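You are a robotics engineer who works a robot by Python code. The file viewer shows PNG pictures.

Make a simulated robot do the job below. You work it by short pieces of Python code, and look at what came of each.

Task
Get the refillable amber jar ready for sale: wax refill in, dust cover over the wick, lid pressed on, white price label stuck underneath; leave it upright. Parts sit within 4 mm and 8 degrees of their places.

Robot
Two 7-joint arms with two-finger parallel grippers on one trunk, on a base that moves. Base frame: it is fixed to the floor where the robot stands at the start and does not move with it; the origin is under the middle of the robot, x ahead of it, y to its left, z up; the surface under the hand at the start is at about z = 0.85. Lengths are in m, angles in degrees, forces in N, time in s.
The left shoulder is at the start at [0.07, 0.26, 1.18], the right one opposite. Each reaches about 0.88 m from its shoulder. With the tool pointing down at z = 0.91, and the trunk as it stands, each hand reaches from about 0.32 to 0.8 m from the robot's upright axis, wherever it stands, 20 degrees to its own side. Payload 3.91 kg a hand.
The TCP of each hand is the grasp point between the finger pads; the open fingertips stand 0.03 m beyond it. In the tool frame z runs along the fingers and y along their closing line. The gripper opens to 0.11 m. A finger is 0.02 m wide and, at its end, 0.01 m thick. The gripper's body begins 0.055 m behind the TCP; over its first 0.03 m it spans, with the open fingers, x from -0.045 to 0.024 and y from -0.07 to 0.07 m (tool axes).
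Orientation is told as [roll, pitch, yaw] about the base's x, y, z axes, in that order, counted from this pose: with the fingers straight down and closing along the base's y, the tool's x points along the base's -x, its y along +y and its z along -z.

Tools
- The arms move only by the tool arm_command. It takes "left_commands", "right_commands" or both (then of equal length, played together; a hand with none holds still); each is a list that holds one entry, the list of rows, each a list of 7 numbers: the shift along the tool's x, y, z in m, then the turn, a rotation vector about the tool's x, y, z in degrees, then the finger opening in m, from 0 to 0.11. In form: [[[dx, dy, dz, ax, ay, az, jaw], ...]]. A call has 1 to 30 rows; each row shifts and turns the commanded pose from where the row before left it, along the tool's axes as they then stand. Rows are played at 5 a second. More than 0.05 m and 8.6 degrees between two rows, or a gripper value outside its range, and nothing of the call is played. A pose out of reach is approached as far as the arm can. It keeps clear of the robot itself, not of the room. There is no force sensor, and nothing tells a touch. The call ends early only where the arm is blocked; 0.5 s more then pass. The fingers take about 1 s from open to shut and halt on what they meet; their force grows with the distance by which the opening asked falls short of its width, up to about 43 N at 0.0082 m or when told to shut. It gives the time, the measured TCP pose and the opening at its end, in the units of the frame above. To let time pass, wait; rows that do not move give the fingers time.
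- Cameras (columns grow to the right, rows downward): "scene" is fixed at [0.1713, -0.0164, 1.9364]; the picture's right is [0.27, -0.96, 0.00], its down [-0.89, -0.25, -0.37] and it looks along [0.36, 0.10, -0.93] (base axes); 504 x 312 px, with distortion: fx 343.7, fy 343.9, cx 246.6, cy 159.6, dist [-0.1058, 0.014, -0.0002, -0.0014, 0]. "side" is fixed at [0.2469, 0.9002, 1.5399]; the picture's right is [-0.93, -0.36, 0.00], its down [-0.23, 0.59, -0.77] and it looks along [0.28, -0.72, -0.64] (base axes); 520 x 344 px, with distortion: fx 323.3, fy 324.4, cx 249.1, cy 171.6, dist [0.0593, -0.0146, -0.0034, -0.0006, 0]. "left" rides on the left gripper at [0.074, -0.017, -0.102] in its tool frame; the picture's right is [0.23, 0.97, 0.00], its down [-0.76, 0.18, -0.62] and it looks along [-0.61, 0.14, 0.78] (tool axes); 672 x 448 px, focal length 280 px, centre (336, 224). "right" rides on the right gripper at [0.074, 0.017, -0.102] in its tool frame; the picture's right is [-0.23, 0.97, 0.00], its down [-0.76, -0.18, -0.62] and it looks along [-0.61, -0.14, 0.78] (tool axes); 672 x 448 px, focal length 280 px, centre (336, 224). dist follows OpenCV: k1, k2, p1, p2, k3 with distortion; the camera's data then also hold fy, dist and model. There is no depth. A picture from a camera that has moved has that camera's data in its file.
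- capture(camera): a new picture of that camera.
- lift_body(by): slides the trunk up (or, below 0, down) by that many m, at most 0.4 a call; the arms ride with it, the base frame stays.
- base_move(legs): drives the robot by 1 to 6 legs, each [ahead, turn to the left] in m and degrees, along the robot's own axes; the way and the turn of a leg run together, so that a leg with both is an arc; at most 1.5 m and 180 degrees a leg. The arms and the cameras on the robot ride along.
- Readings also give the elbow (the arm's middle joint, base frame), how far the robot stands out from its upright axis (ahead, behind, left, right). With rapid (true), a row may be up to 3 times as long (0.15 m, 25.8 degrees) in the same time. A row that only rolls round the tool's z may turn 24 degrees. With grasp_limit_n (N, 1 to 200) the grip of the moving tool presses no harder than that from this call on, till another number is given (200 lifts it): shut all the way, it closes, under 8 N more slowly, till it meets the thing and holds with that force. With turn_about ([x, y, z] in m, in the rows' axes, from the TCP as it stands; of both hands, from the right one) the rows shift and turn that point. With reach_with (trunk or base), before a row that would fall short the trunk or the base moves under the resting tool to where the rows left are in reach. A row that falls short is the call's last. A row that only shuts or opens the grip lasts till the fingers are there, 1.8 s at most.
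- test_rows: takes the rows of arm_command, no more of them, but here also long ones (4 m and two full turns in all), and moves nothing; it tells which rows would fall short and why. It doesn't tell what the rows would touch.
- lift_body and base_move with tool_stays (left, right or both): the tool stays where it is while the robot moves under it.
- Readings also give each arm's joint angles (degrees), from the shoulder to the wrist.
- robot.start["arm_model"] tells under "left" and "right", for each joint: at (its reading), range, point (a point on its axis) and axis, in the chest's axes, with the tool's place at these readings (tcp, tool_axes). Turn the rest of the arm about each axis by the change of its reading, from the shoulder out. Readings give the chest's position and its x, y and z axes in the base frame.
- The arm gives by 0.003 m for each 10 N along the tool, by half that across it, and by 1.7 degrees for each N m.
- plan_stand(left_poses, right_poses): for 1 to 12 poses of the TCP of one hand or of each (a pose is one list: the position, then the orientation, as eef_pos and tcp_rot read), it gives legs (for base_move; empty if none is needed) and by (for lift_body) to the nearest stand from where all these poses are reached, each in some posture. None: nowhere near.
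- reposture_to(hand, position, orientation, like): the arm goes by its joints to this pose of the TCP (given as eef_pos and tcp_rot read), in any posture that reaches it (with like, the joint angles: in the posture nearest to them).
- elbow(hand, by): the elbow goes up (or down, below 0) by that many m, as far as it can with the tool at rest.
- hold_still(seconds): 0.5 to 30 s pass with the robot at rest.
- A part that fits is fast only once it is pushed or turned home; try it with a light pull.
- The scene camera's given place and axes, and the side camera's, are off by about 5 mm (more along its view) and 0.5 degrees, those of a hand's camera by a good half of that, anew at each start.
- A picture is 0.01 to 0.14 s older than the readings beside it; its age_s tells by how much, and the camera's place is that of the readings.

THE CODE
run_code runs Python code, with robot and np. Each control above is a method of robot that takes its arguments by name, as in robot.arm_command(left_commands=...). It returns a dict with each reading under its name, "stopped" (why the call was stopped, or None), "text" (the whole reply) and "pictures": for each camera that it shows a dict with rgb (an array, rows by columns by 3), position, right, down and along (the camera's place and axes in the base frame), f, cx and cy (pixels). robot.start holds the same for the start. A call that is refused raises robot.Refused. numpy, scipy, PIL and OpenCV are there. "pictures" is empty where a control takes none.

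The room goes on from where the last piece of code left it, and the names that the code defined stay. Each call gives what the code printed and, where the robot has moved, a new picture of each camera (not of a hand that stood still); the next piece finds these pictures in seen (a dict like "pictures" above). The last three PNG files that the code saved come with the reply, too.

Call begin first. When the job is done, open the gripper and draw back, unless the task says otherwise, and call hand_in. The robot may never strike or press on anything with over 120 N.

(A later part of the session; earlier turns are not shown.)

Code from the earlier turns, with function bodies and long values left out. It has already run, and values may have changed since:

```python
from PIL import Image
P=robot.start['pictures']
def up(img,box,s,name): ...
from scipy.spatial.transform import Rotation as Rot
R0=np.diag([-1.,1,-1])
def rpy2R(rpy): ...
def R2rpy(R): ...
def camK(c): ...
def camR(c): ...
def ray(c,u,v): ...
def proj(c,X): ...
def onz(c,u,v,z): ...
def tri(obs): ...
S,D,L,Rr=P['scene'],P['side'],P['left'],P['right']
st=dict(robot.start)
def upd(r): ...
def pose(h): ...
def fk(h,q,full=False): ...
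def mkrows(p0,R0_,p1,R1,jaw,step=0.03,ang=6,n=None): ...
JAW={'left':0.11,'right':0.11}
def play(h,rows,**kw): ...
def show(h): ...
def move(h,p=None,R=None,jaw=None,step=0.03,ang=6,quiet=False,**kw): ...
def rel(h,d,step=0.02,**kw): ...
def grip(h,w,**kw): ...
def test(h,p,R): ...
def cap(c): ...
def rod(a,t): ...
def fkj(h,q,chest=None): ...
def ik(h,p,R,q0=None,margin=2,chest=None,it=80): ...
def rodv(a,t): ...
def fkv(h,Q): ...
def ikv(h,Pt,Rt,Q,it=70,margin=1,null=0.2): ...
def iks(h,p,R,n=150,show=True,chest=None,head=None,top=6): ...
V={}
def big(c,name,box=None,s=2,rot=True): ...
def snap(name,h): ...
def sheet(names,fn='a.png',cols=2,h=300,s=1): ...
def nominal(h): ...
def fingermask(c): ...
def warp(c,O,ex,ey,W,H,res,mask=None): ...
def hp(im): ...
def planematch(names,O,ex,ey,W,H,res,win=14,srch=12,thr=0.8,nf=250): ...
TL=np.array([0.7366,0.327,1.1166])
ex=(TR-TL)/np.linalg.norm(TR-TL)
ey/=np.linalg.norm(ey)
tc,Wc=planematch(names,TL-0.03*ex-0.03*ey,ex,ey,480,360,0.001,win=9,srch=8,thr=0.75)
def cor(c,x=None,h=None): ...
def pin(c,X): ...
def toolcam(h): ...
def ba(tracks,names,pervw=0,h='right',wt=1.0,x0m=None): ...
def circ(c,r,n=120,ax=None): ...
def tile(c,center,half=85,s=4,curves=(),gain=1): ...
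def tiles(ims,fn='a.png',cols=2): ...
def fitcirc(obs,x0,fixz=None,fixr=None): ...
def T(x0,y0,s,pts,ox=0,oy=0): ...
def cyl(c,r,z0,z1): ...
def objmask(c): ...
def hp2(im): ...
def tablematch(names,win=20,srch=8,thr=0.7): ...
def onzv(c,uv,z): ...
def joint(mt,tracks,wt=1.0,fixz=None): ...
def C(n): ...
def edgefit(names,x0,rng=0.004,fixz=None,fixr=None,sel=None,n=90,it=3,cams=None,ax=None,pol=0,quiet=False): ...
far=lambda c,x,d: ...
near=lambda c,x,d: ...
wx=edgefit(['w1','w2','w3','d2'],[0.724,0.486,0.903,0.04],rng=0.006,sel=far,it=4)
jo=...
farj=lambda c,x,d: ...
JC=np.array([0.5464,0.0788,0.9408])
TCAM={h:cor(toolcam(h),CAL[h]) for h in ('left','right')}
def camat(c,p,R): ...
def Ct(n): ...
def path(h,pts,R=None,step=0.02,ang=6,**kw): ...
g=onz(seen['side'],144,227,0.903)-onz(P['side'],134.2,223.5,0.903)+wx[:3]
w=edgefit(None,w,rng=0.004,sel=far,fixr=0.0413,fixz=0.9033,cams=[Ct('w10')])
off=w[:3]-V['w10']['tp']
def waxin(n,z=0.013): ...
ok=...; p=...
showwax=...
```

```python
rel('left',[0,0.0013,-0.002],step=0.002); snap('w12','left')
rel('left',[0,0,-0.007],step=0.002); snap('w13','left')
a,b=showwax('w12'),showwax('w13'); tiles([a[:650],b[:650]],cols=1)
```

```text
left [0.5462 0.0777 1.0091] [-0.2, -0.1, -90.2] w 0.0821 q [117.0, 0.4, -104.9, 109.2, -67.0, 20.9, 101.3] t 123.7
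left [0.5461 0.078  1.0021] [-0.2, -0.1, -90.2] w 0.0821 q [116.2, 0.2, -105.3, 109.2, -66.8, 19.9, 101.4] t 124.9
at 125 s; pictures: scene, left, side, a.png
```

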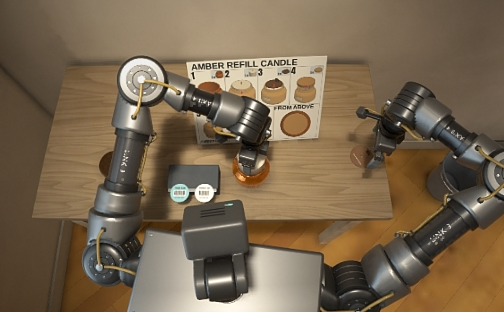

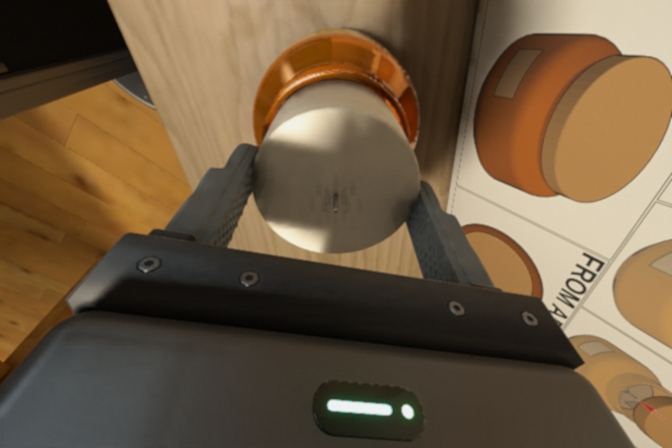

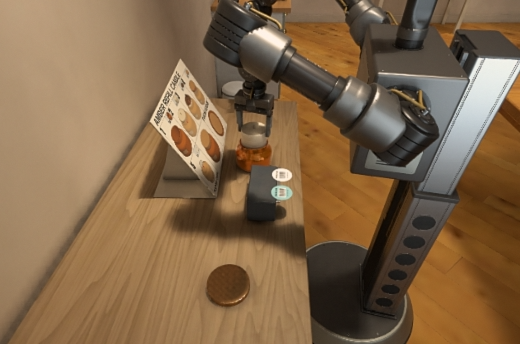

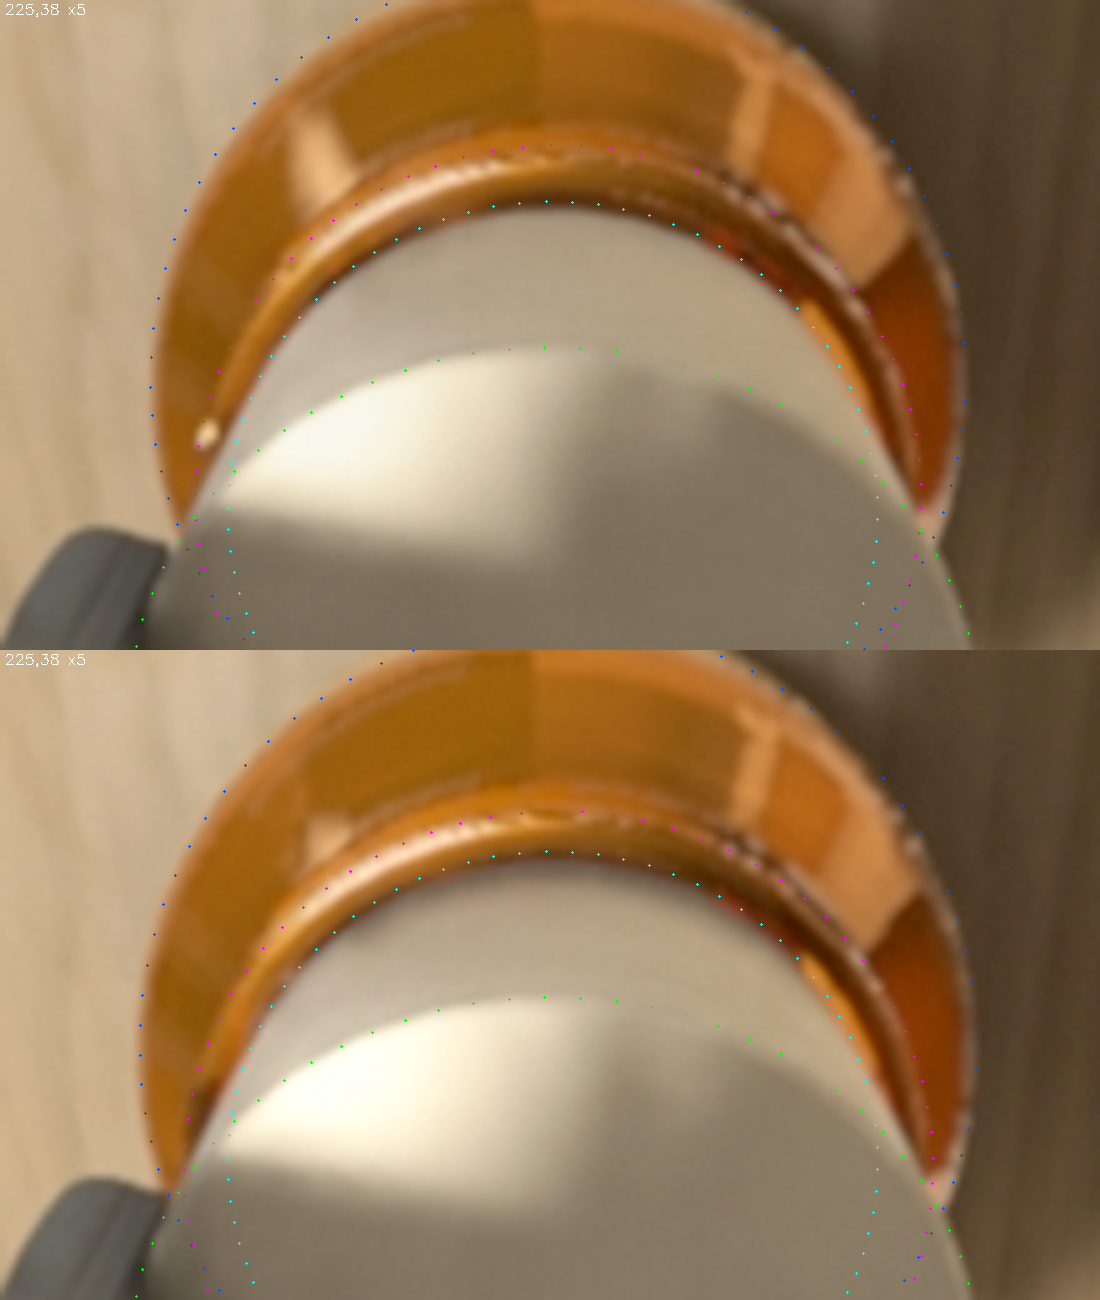

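```python
p,_=pose('left')
rel('left',[0.0005,0,0.9725-p[2]],step=0.003); waxin('g5')
for F in [10,6,4,3,2,1]:
    grip('left',0.0,grasp_limit_n=F)
    if st['left_gripper_width']<0.081: break
    t=waxin('g6')
grip('left',0.1,grasp_limit_n=200)
rel('left',[0,0,0.03]); snap('w14','left')
tiles([tile(Ct('w14'),[JC[0],JC[1],0.92],half=110,s=5,curves=[circ([JC[0],JC[1],0.914],0.0413,90),circ(JC,0.0465,90),[JC[0],JC[1],0.914]],gain=1.3)],cols=1)
```

```text
left [0.5481 0.0771 0.9713] [-0.2, -0.1, -90.2] w 0.0821 q [112.8, -0.5, -107.2, 109.1, -66.1, 16.1, 101.3] t 127.2
g5 wax top in tool [ 0.0012 -0.0004  0.0131] w 0.0821
left [0.5482 0.0769 0.9713] [-0.2, -0.1, -90.2] w 0.0825 q [112.7, -0.5, -107.2, 109.0, -66.1, 16.1, 101.2] t 128.0
g6 wax top in tool [ 0.0014 -0.0004  0.013 ] w 0.0825
left [0.5476 0.0775 0.9714] [-0.2, -0.1, -90.2] w 0.0826 q [112.7, -0.5, -107.2, 109.1, -66.1, 16.1, 101.3] t 128.9
g6 wax top in tool [ 0.0013 -0.0005  0.0131] w 0.0826
left [0.5478 0.0774 0.9714] [-0.2, -0.1, -90.2] w 0.0826 q [112.7, -0.5, -107.2, 109.1, -66.1, 16.1, 101.3] t 129.2
g6 wax top in tool [ 0.0014 -0.0004  0.013 ] w 0.0826
left [0.5478 0.0775 0.9714] [-0.2, -0.1, -90.2] w 0.0826 q [112.7, -0.5, -107.2, 109.1, -66.1, 16.1, 101.3] t 129.5
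g6 wax top in tool [ 0.0011 -0.0004  0.0133] w 0.0826
left [0.5478 0.0774 0.9714] [-0.2, -0.1, -90.2] w 0.0826 q [112.7, -0.5, -107.2, 109.1, -66.1, 16.1, 101.3] t 129.8
g6 wax top in tool [ 0.0013 -0.0004  0.013 ] w 0.0826
left [0.5479 0.0771 0.9715] [-0.2, -0.1, -90.2] w 0.0826 q [113.5, -0.7, -108.1, 109.1, -65.0, 16.5, 101.5] t 130.5
g6 wax top in tool [ 0.0013 -0.0004  0.0131] w 0.0826
left [0.5483 0.077  0.9714] [-0.2, -0.1, -90.2] w 0.0993 q [113.4, -0.7, -108.1, 109.0, -65.0, 16.5, 101.4] t 131.3
left [0.5465 0.0777 1.0011] [-0.2, -0.1, -90.2] w 0.0993 q [116.4, 0.1, -105.6, 109.0, -66.5, 20.2, 101.3] t 132.1
at 132 s; pictures: scene, left, side, a.png
```

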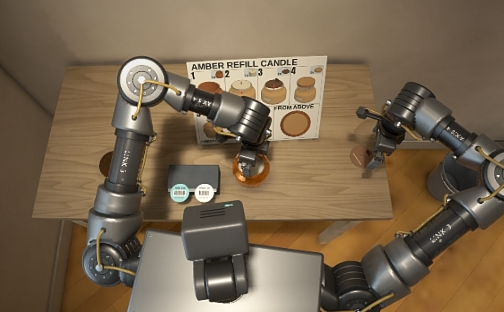

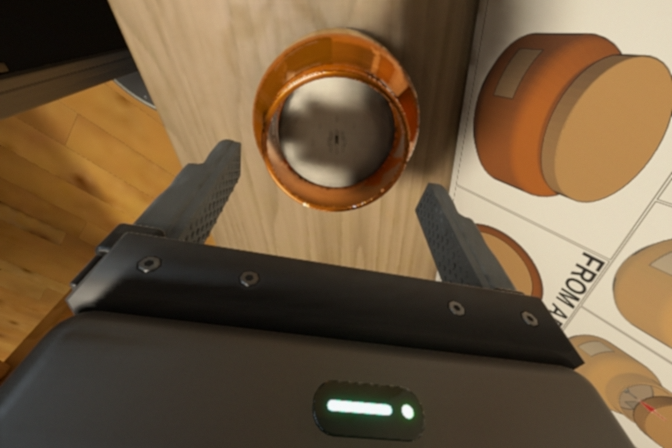

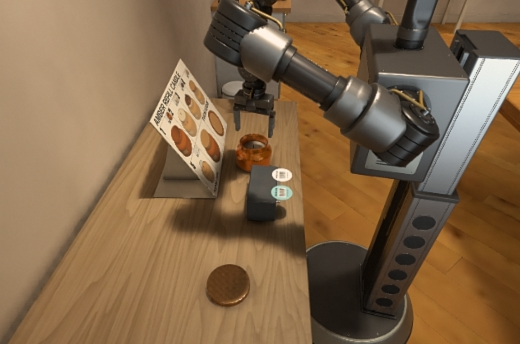

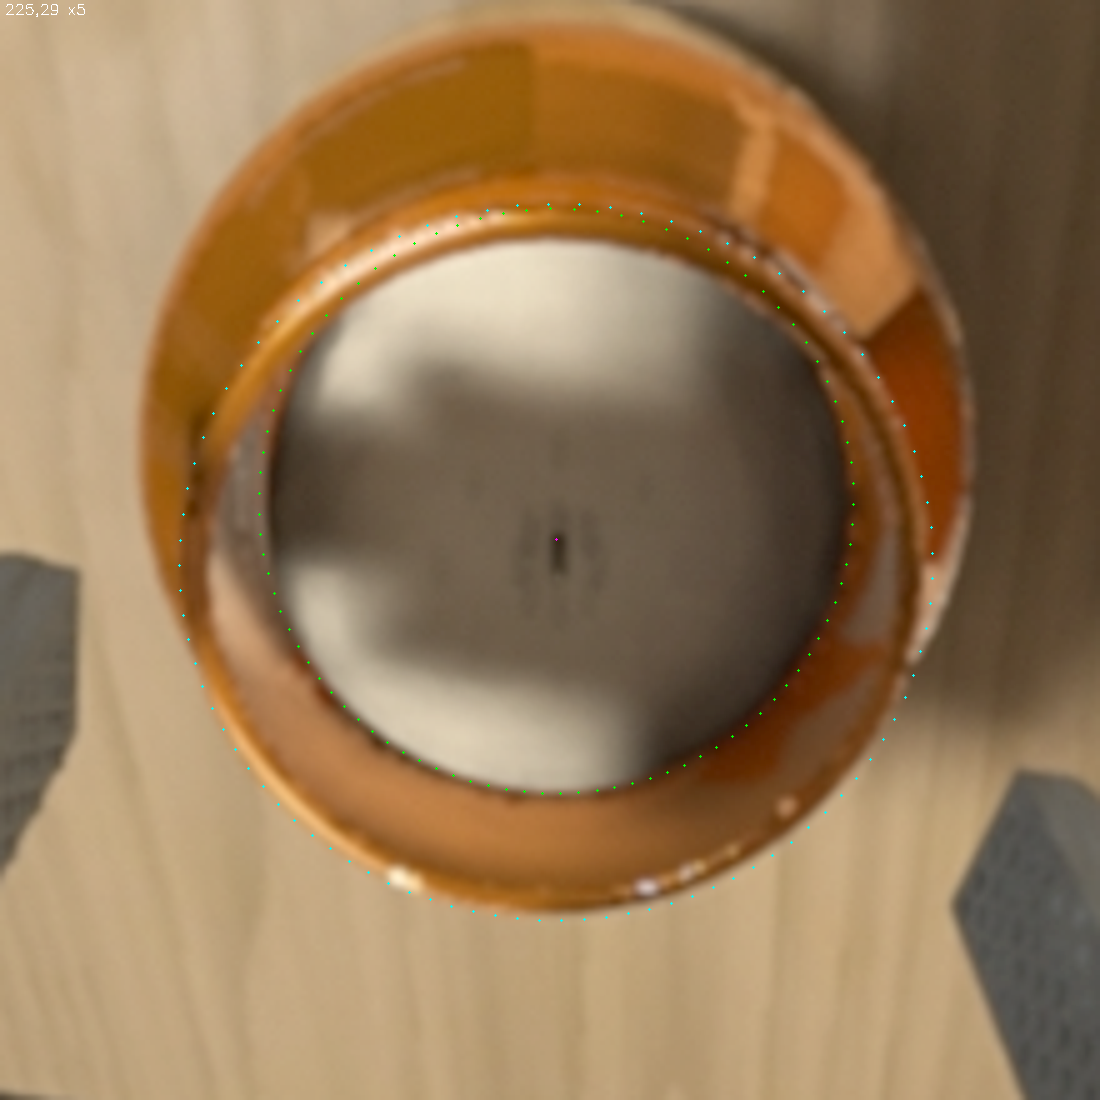

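```python
grip('left',0.11)
move('left',[0.5464,0.0788,0.995],[0,0,-180],ang=8); snap('w15','left')
move('left',[0.5464,0.0788,0.995],[0,0,-255],ang=8); snap('w16','left')
path('left',[([0.54,0.12,1.05],[0,0,-170]),([0.50,0.45,1.05],[0,0,-90])],step=0.03,ang=8)
wj=edgefit(['w14','w15','w16'],[JC[0],JC[1],0.91,0.0413],rng=0.003,sel=farj,fixr=0.0413)
jj=edgefit(['w14','w15','w16'],np.r_[JC,0.0462],rng=0.002,sel=farj)
tiles([tile(C(n),wj[:3],half=110,s=3,curves=[circ(wj[:3],0.0413,60),circ(jj[:3],jj[3],60),[wj[:3],wj[:3]+[0,0,0.014]]],gain=1.3) for n in ['w14','w15','w16']])
```

```text
left [0.547  0.0777 1.0009] [-0.3, -0.1, -90.2] w 0.1095 q [116.4, 0.0, -105.7, 108.9, -66.5, 20.3, 101.2] t 132.7
left [0.5469 0.0801 0.9974] [0.0, -0.1, 179.8] w 0.1095 q [121.2, -1.6, -113.1, 110.1, -57.1, 21.6, 13.3] t 135.5
left [0.5454 0.0786 0.9945] [-0.1, -0.2, 105.0] w 0.1095 q [125.8, -4.1, -120.0, 110.9, -47.8, 22.8, -59.1] t 137.9
left [0.4978 0.4499 1.049 ] [0.3, -0.2, -89.8] w 0.1095 q [137.5, 52.0, -129.8, 123.2, -74.8, 22.7, 56.6] t 143.7
[0.5459 0.0785 0.913  0.0413] n [42, 38, 36] med mm 0.3
[0.545  0.0787 0.9415 0.0454] n [39, 38, 38] med mm 0.23
at 144 s; pictures: scene, left, side, a.png
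```

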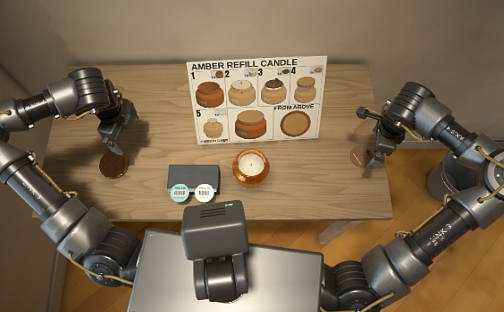

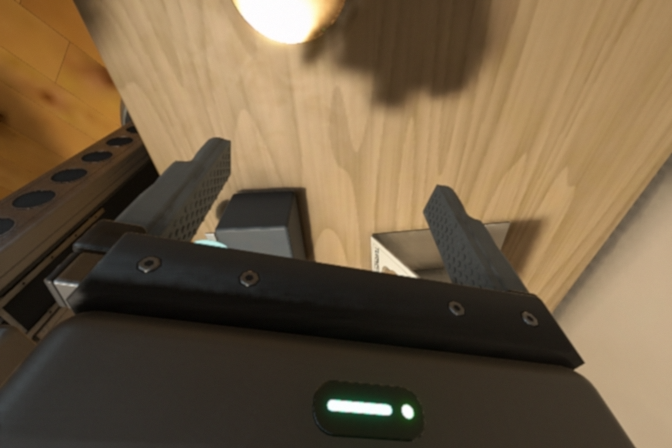

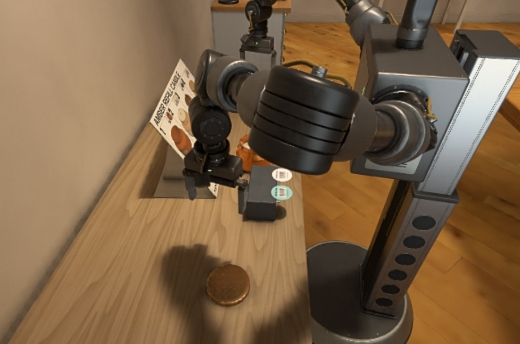

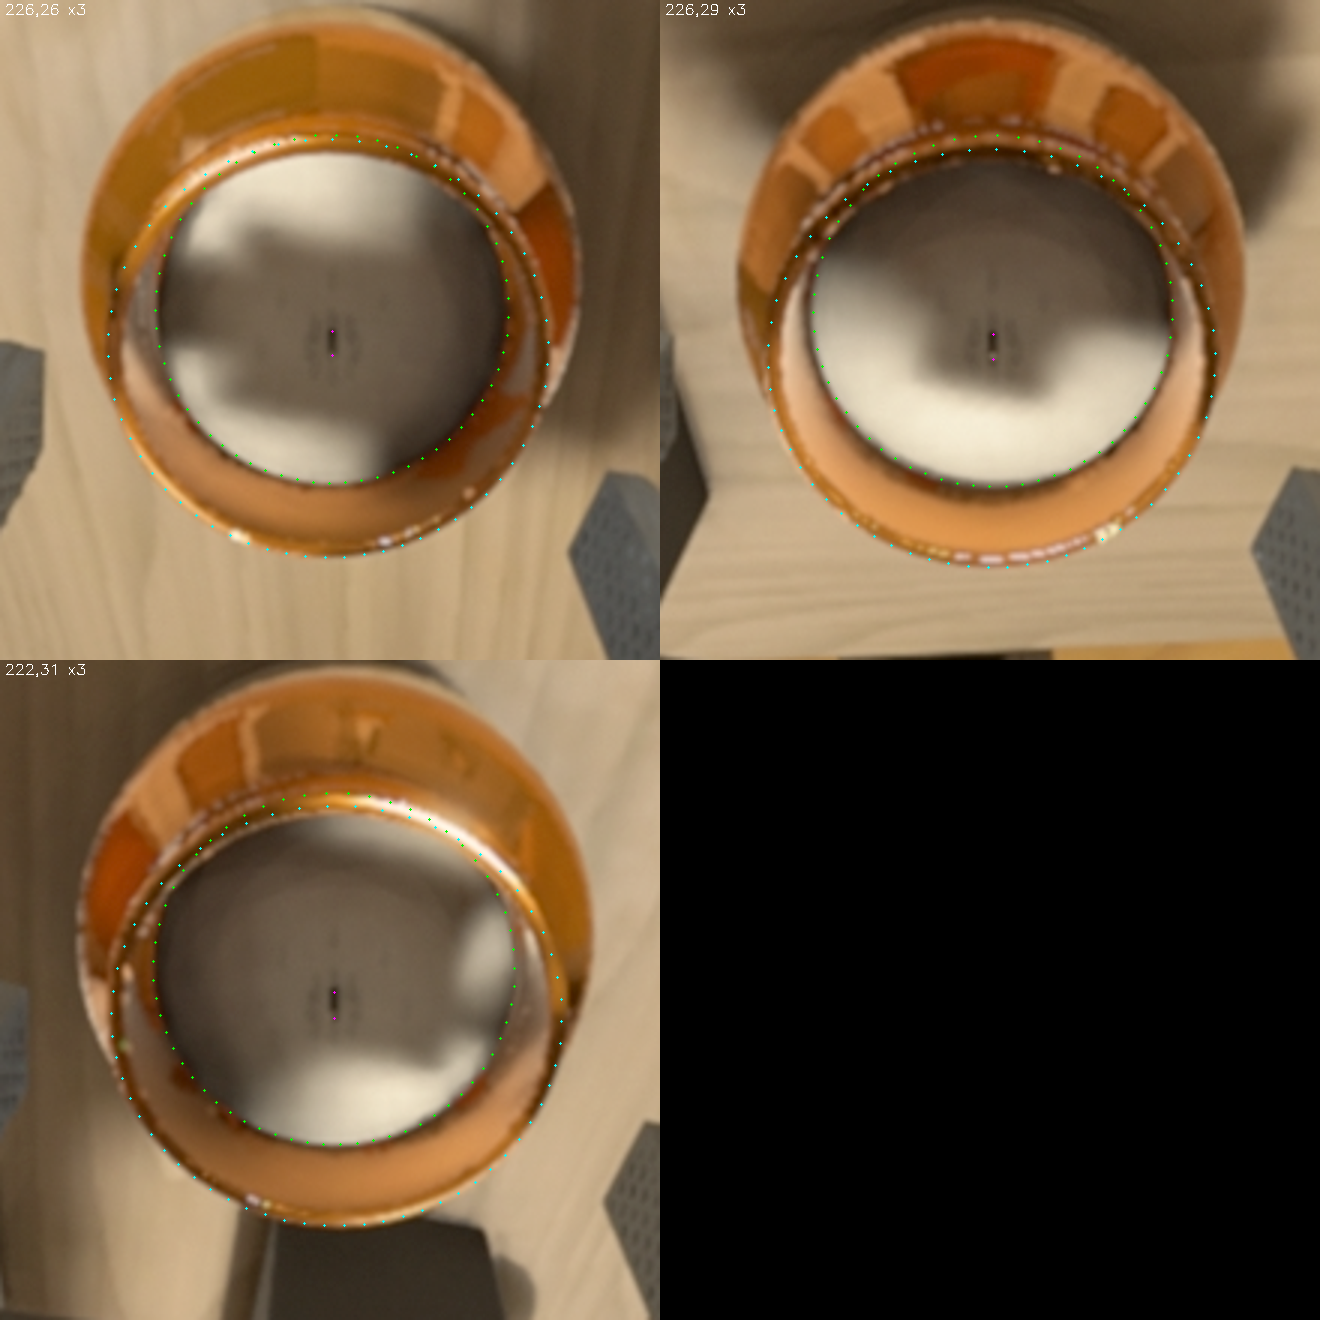

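```python
def onplane(c,u,v,p0,nrm):
    r=ray(c,u,v); return c['position']+r*((np.array(p0)-c['position'])@nrm)/(r@nrm)
for q in [(520,632),(480,638),(650,660),(671,800),(722,825),(445,762),(428,765),(770,1095),(373,1095),(540,640)]:
    print(q,onplane(TCAM['left'],*T(225,34,5,[q])[0],[0.0095,0,0],np.array([1.,0,0])))
Xc=np.array([tri([(C(n),u,v) for n,u,v in t[1]])[0] for t in tc]); m=np.median(Xc,0); nn=np.linalg.svd(Xc-Xc.mean(0))[2][2]; print(nn)
im,_,_=warp(C('r1'),TL+0.17*ex+0.03*ey,ex,ey,900,900,0.00016)
Image.fromarray(im).save('a.png')
ims=[warp(C(n),np.array([JC[0]+0.08,JC[1]+0.08,0.882]),np.array([0,-1.,0]),np.array([-1.,0,0]),640,640,0.00025)[0] for n in ['r3','r4']]
tiles([tile(C(n),[JC[0]-0.055,JC[1]-0.01,0.88],half=50,s=7) for n in ['r3','r4']],'b.png')
```

```text
(520, 632) [ 0.0095 -0.0059  0.0311]
(480, 638) [ 0.0095 -0.01    0.0277]
(650, 660) [0.0095 0.0082 0.031 ]
(671, 800) [0.0095 0.0086 0.0037]
(722, 825) [0.0095 0.0132 0.0012]
(445, 762) [ 0.0095 -0.0122  0.0025]
(428, 765) [ 0.0095 -0.0136  0.0015]
(770, 1095) [ 0.0095  0.0133 -0.0333]
(373, 1095) [ 0.0095 -0.0144 -0.0396]
(540, 640) [ 0.0095 -0.0037  0.0302]
[ 0.8185  0.2914 -0.4951]
at 144 s; pictures: a.png, b.png
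```

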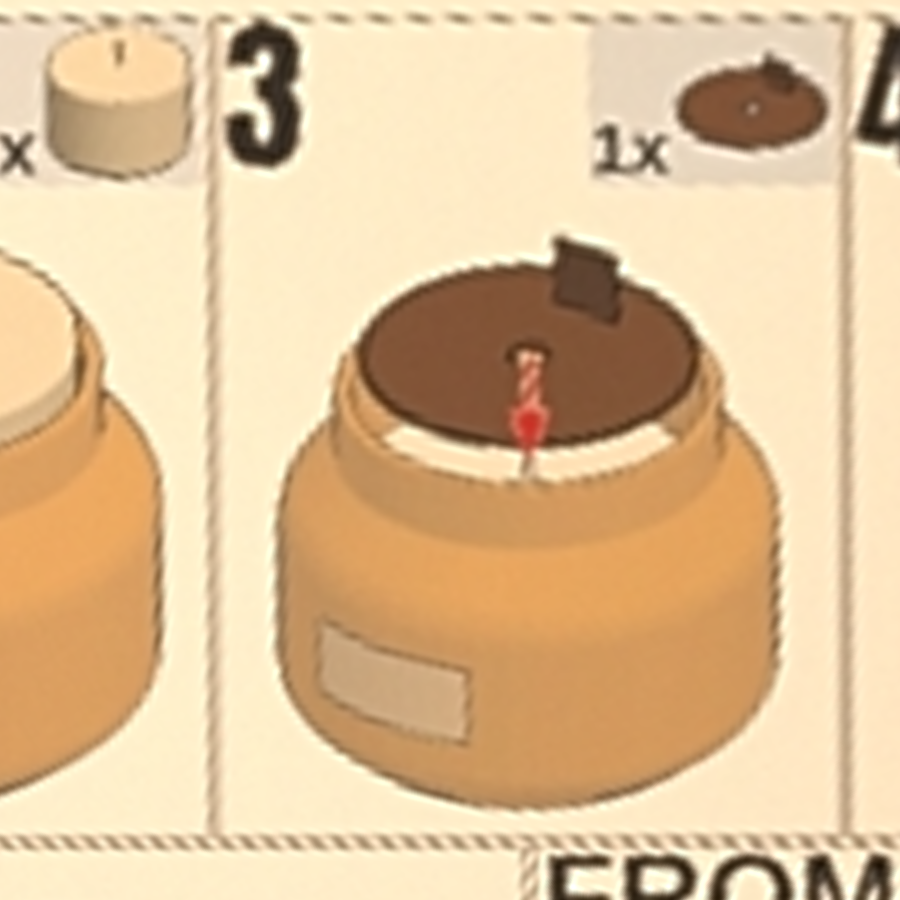

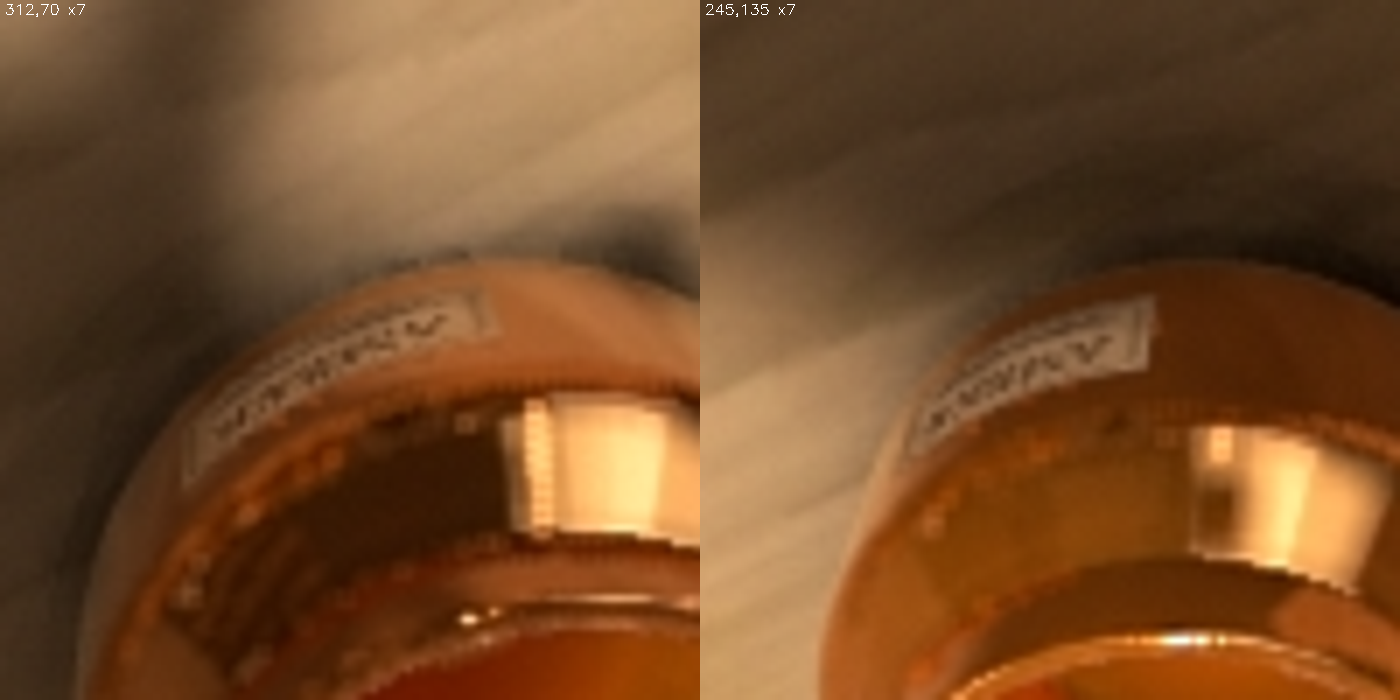

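```python
def oncyl(c,u,v,ctr,r):
    d=ray(c,u,v);o=c['position'][:2]-ctr[:2];a=d[:2]@d[:2];b=o@d[:2];t=(-b-np.sqrt(b*b-a*(o@o-r*r)))/a;X=c['position']+t*d
    return np.degrees(np.arctan2(X[1]-ctr[1],X[0]-ctr[0]))%360,X[2]
print([oncyl(C('r3'),*T(312,70,7,[q])[0],jo,0.06) for q in [(183,485),(500,335)]],[oncyl(C('r4'),*T(245,135,7,[q],700,0)[0],jo,0.06) for q in [(908,455),(1150,368)]])
tabc=np.array([0.7091,-0.2758])+0.025*np.array([np.cos(np.radians(-45)),np.sin(np.radians(-45))])
move('right',[tabc[0],tabc[1],0.97],[0,0,-135.5],jaw=0.03,ang=8)
move('right',[tabc[0],tabc[1],0.905],[0,0,-135.5],step=0.015); snap('c5','right')
cv5=edgefit(None,[0.7091,-0.2758,0.851,0.0413],rng=0.003,fixr=0.0413,cams=[Ct('c5')])
tiles([tile(Ct('c5'),[tabc[0]-0.01,tabc[1]+0.01,0.86],half=90,s=6,curves=[circ(cv5[:3],0.0413,60),cv5[:3]],gain=1.5)],cols=1)
```

```text
[(np.float64(215.02028704166668), np.float64(0.8929697180961094)), (np.float64(172.62311244013432), np.float64(0.8946510372219237))] [(np.float64(213.71837348534012), np.float64(0.8902664732732875)), (np.float64(172.2961614558724), np.float64(0.896009431819353))]
right [ 0.7267 -0.2919  0.9709] [-0.4, 0.1, -135.6] w 0.0299 q [116.3, 42.7, -126.6, 92.1, -71.2, 18.7, -80.2] t 145.5
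right [ 0.7287 -0.297   0.9018] [0.4, 0.0, -135.4] w 0.0299 q [108.3, 43.2, -126.0, 91.3, -66.6, 12.3, -80.1] t 146.8
[ 0.7089 -0.2775  0.8495  0.0413] n [81] med mm 0.14
at 147 s; pictures: scene, right, side, a.png
```

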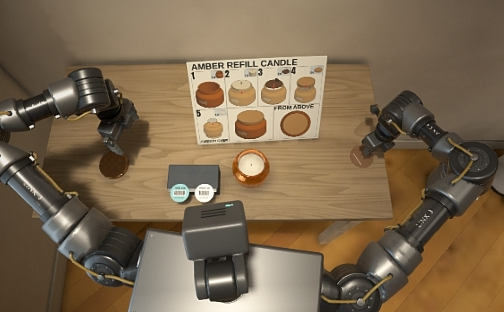

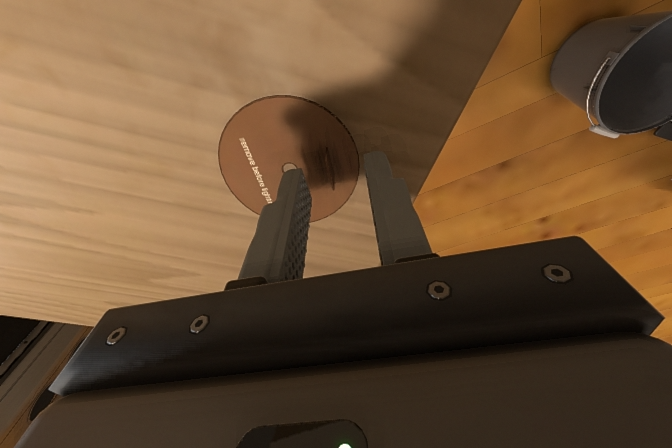

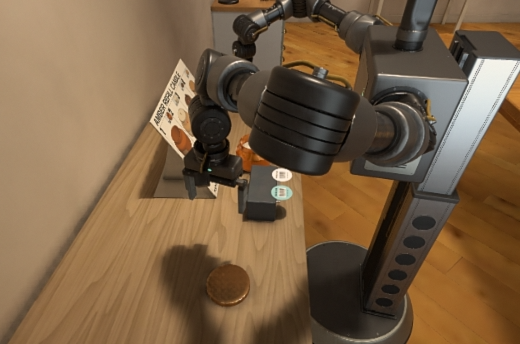

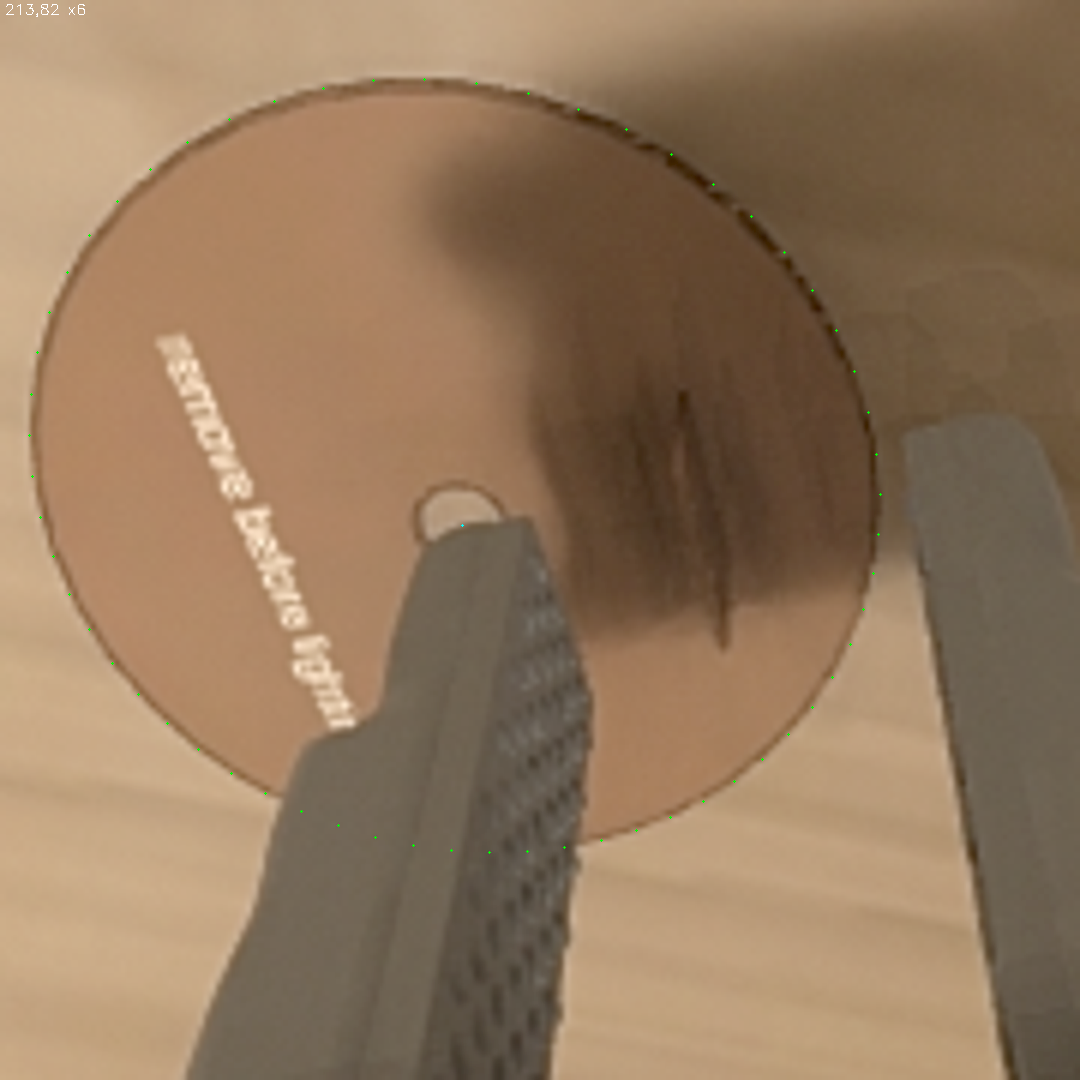

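```python
EST={h:pose(h) for h in ('left','right')}
def raw(h): return np.array(st[h+'_eef_pos'],float), rpy2R(st[h+'_tcp_rot'])
def pose(h): return EST[h][0].copy(),EST[h][1].copy()
def resync(h=None):
    for k in ([h] if h else ['left','right']): EST[k]=raw(k)
def advance(h,rows,gain=0.35):
    p,R=pose(h)
    for r in rows: p=p+R@np.array(r[:3]); R=R@Rot.from_rotvec(np.radians(r[3:6])).as_matrix()
    pm,Rm=raw(h); dv=Rot.from_matrix(Rm@R.T).as_rotvec()
    if np.linalg.norm(pm-p)>0.005 or np.degrees(np.linalg.norm(dv))>1.5:
        print('  off command by',np.round((pm-p)*1000,1),'mm',np.round(np.degrees(dv),1),'deg'); gain=1
    EST[h]=(p+gain*(pm-p),Rot.from_rotvec(gain*dv).as_matrix()@R)
def play(h,rows,gain=0.35,**kw):
    r=None
    for i in range(0,len(rows),30):
        r=upd(robot.arm_command(**{h+'_commands':[rows[i:i+30]]},**kw)); advance(h,rows[i:i+30],gain)
        if r.get('stopped') or 'short' in r['text']: print(r['text']); break
    return r
c=Ct('c5'); tp=V['c5']['tp']; tR=V['c5']['tR']
for q,z in [((684,392),0.8505),((729,565),0.8505),((678,440),0.866),((724,650),0.866)]:
    print(tR.T@(onz(c,*T(213,82,6,[q])[0],z)-tp))
print('centre',tR.T@(cv5[:3]-tp))
```

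```text
[ 0.0084 -0.0033  0.0513]
[-0.0102 -0.0034  0.0513]
[ 0.0107 -0.0028  0.0358]
[-0.0104 -0.0038  0.0358]
centre [-0.0004 -0.0282  0.0521]
at 147 s; pictures: none, as the robot has not moved
```

```python
def trel(h,d,rv=(0,0,0),step=0.005,ang=4,quiet=False,**kw):
    p0,R=pose(h); r=play(h,mkrows(p0,R,p0+R@np.array(d,float),R@Rot.from_rotvec(np.radians(rv)).as_matrix(),JAW[h],step,ang),**kw)
    if not quiet: show(h)
    return r
def TC(n):  # picture with the camera in a frame tied to the tool (tool z = -z, as if pointing down with yaw 0)
    c=camat(V[n],np.zeros(3),R0); return c
trel('right',[-0.0004,-0.0033,0]); grip('right',0.016)
trel('right',[0,0,0.0182]); snap('c6','right')
grip('right',0.006); grip('right',0.0); snap('c7','right')
trel('right',[0,0,-0.012]); snap('c8','right')
ims=[]
for n in ['c6','c7','c8']:
    x=edgefit(None,[0,-0.025,-0.0335,0.0413],rng=0.003,fixr=0.0413,cams=[TC(n)]); ims.append(tile(TC(n),x[:3],half=80,s=4,curves=[circ(x[:3],0.0413,60),x[:3]],gain=1.5))
tiles(ims)
```

```text
right [ 0.7265 -0.2939  0.9021] [0.4, 0.1, -135.4] w 0.0299 q [108.4, 43.4, -125.8, 92.1, -66.6, 12.0, -79.5] t 147.4
right [ 0.7254 -0.2928  0.9032] [0.4, 0.1, -135.4] w 0.0162 q [108.3, 43.4, -125.8, 92.2, -66.6, 12.0, -79.3] t 147.9
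right [ 0.7244 -0.2926  0.8836] [0.4, 0.0, -135.4] w 0.0162 q [106.0, 43.2, -125.9, 91.6, -65.0, 10.5, -79.5] t 149.2
right [ 0.7246 -0.2925  0.8837] [0.4, 0.0, -135.4] w 0.0062 q [106.0, 43.2, -125.9, 91.5, -65.0, 10.6, -79.5] t 150.0
right [ 0.7251 -0.2925  0.8857] [0.4, 0.0, -135.4] w 0.0 q [106.1, 43.2, -125.8, 91.5, -65.1, 10.7, -79.5] t 150.6
right [ 0.7247 -0.2916  0.8968] [0.4, 0.0, -135.4] w 0.0 q [107.4, 43.3, -125.5, 91.8, -66.3, 11.5, -79.5] t 151.7
[-0.0005 -0.0236 -0.033   0.0413] n [66] med mm 0.1
[ 0.0001 -0.0244 -0.034   0.0413] n [68] med mm 0.14
[ 0.0002 -0.0245 -0.0344  0.0413] n [70] med mm 0.09
at 152 s; pictures: scene, right, side, a.png
```

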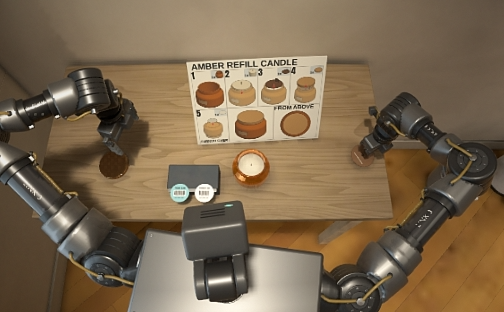

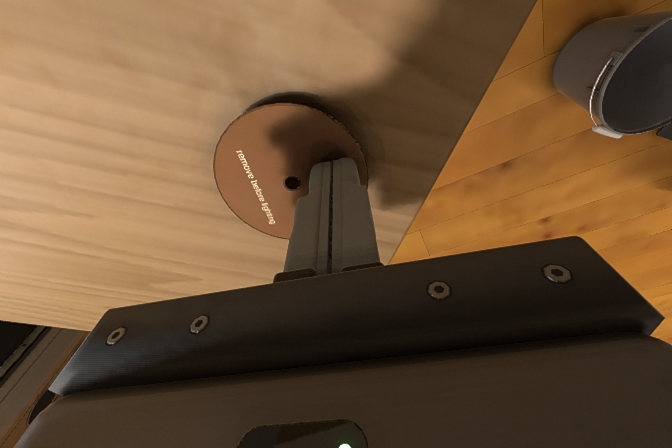

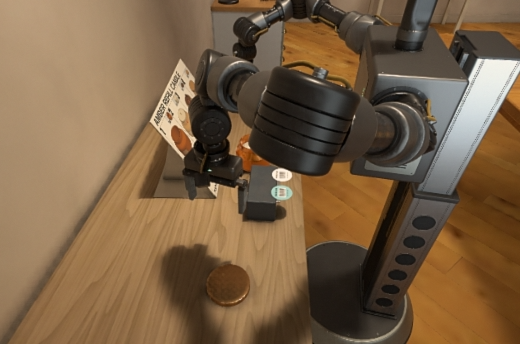

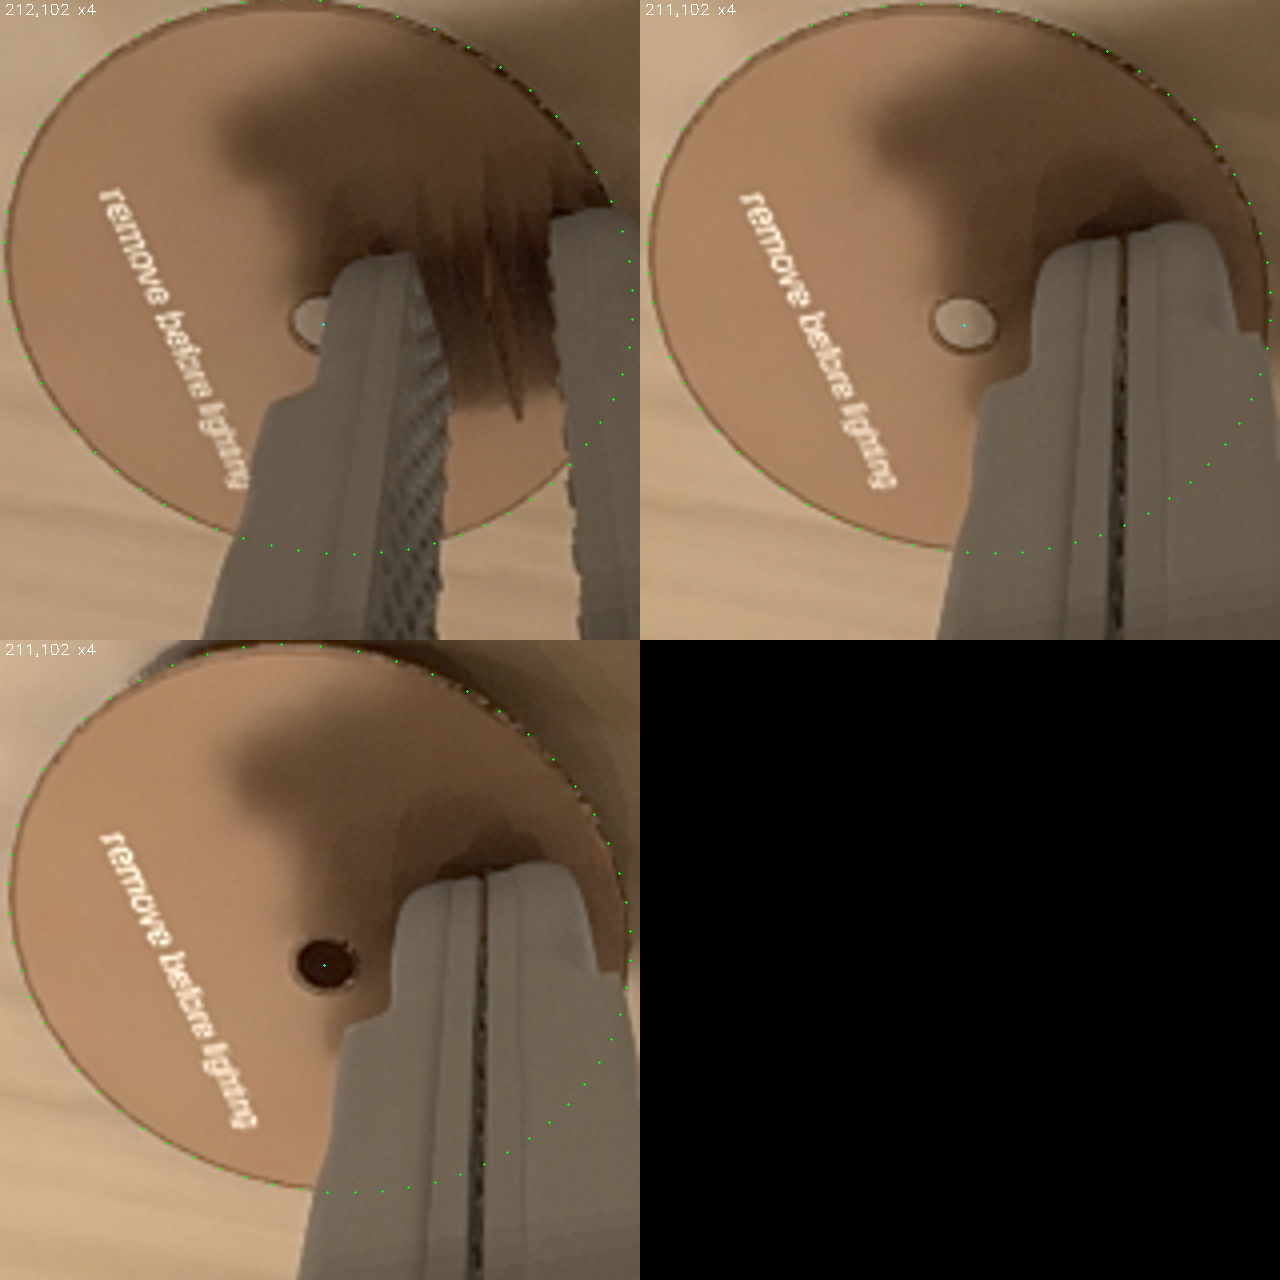

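```python
JC=np.array([0.5456,0.0786,0.941])
CVT=np.array([-0.0002,-0.0245,0.0343])
Rc_=rpy2R([0,0,-76.5]); pc=np.array([JC[0],JC[1],0.947])-Rc_@CVT; print(pc)
test('right',pc,[0,0,-76.5])
def coverin(n):
    snap(n,'right'); x=edgefit(None,R0@CVT*1 if False else np.r_[R0@CVT,0.0413],rng=0.003,fixr=0.0413,cams=[TC(n)],quiet=True); print('cover in tool',R0@x[:3]); return R0@x[:3]
path('right',[([0.68,-0.26,0.92],[0,0,-130]),([0.62,-0.15,0.95],[0,0,-105])],step=0.012,ang=4); t=coverin('c9')
if np.linalg.norm(t-CVT)<0.002:
    path('right',[([0.58,-0.06,1.0],[0,0,-85]),(pc+[0,0,0.02],[0,0,-76.5])],step=0.012,ang=4)
    move('right',pc,[0,0,-76.5],step=0.006); coverin('c10')
def showcov(n):
    c=Ct(n);cc=V[n]['tp']+V[n]['tR']@CVT; print('cover',cc)
    return tile(c,cc,half=110,s=5,curves=[circ(cc,0.0413,90),circ(JC,0.0428,90),circ(JC,0.0457,90),circ([JC[0],JC[1],0.905],0.06,90)],gain=1.3)
tiles([showcov('c10')],cols=1)
```

```text
[0.5694 0.0845 0.9813]
every row is in reach
right [ 0.6203 -0.1514  0.9506] [-0.1, 0.2, -105.3] w 0.0 q [112.9, 33.4, -117.0, 119.3, -68.5, 9.9, -73.4] t 155.6
cover in tool [-0.0003 -0.0245  0.0345]
right [0.5701 0.0847 1.0012] [0.1, 0.1, -76.6] w 0.0 q [116.0, -0.7, -107.0, 103.6, -67.1, 21.2, -80.6] t 160.8
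right [0.5689 0.0837 0.9821] [0.1, 0.1, -76.6] w 0.0 q [113.8, -1.1, -108.1, 104.0, -66.4, 18.6, -80.1] t 161.9
cover in tool [-0.0001 -0.0247  0.0345]
cover [0.5454 0.0784 0.9473]
at 162 s; pictures: scene, right, side, a.png
```

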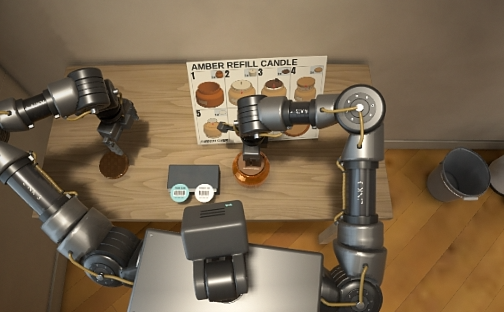

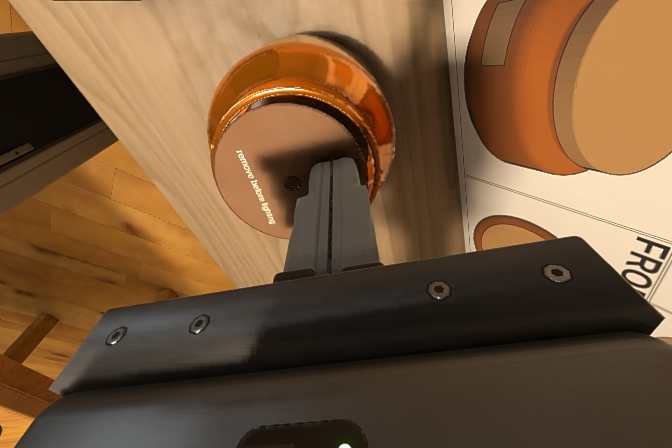

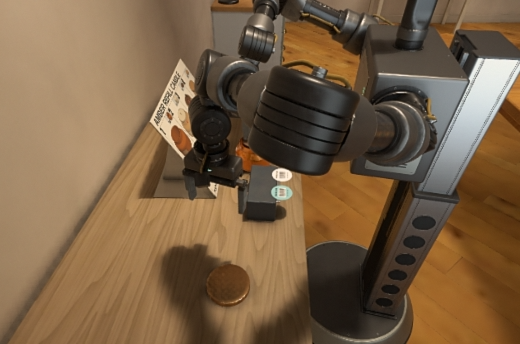

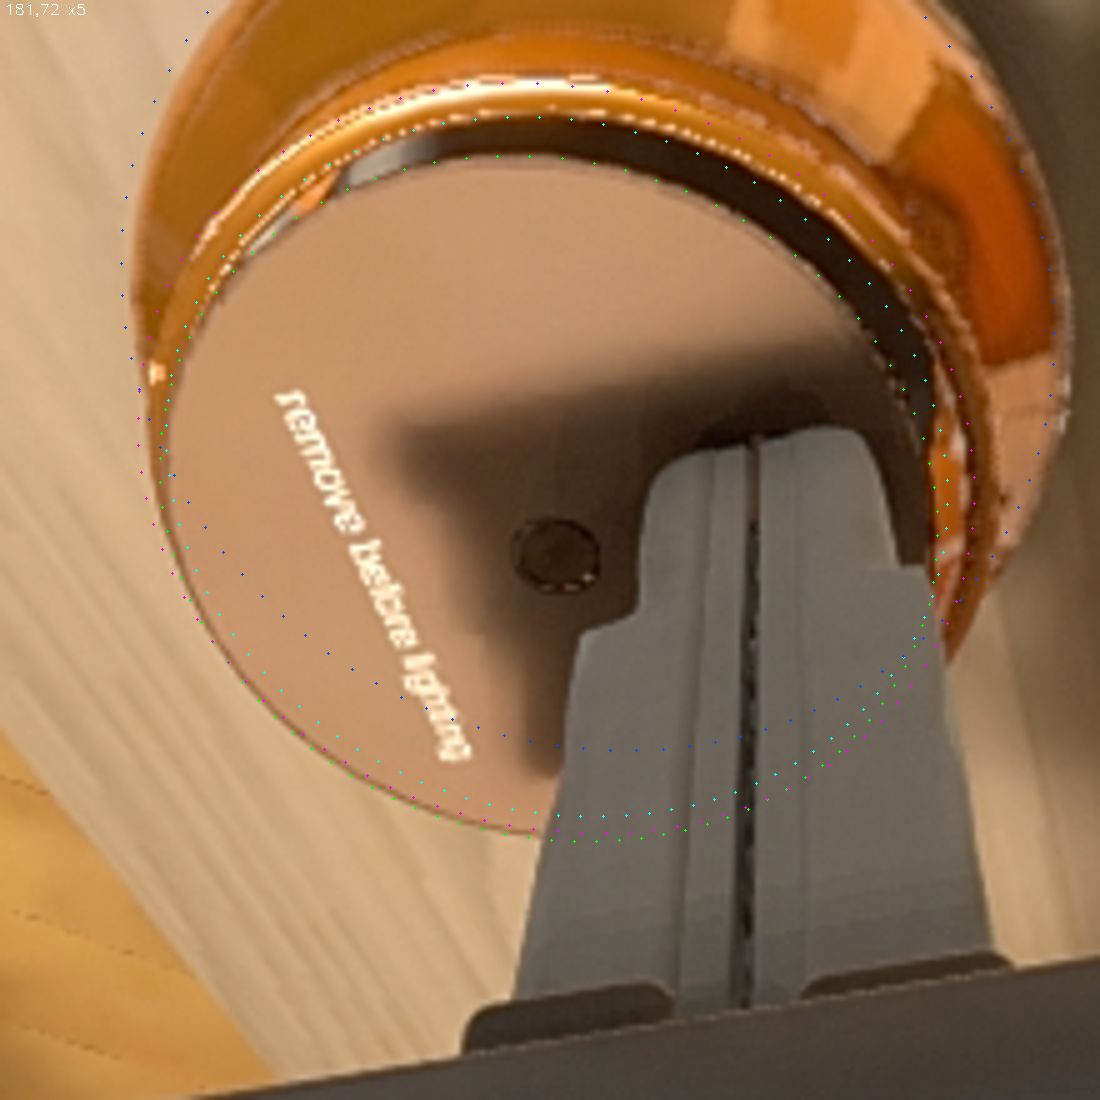

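```python
c=Ct('c10')
x=fitcirc([(c,T(181,72,5,[(540,117),(345,180),(245,255),(190,335),(700,148),(820,218),(905,305),(966,480)]))],np.r_[JC,0.0428],fixz=0.941,fixr=0.0428)
cc=V['c10']['tp']+V['c10']['tR']@CVT; d=x[:2]-cc[:2]; print(d)
rel('right',[d[0],d[1],-0.004],step=0.002); snap('c11','right')
tiles([showcov('c11')],cols=1)
```

```text
[0.5475 0.0785 0.941  0.0428] rms mm 0.49
[0.002  0.0001]
right [0.5704 0.0852 0.9772] [0.1, 0.0, -76.7] w 0.0 q [113.4, -1.2, -108.5, 103.5, -66.2, 18.3, -80.5] t 162.9
cover [0.5472 0.0788 0.9431]
at 163 s; pictures: scene, right, side, a.png
```

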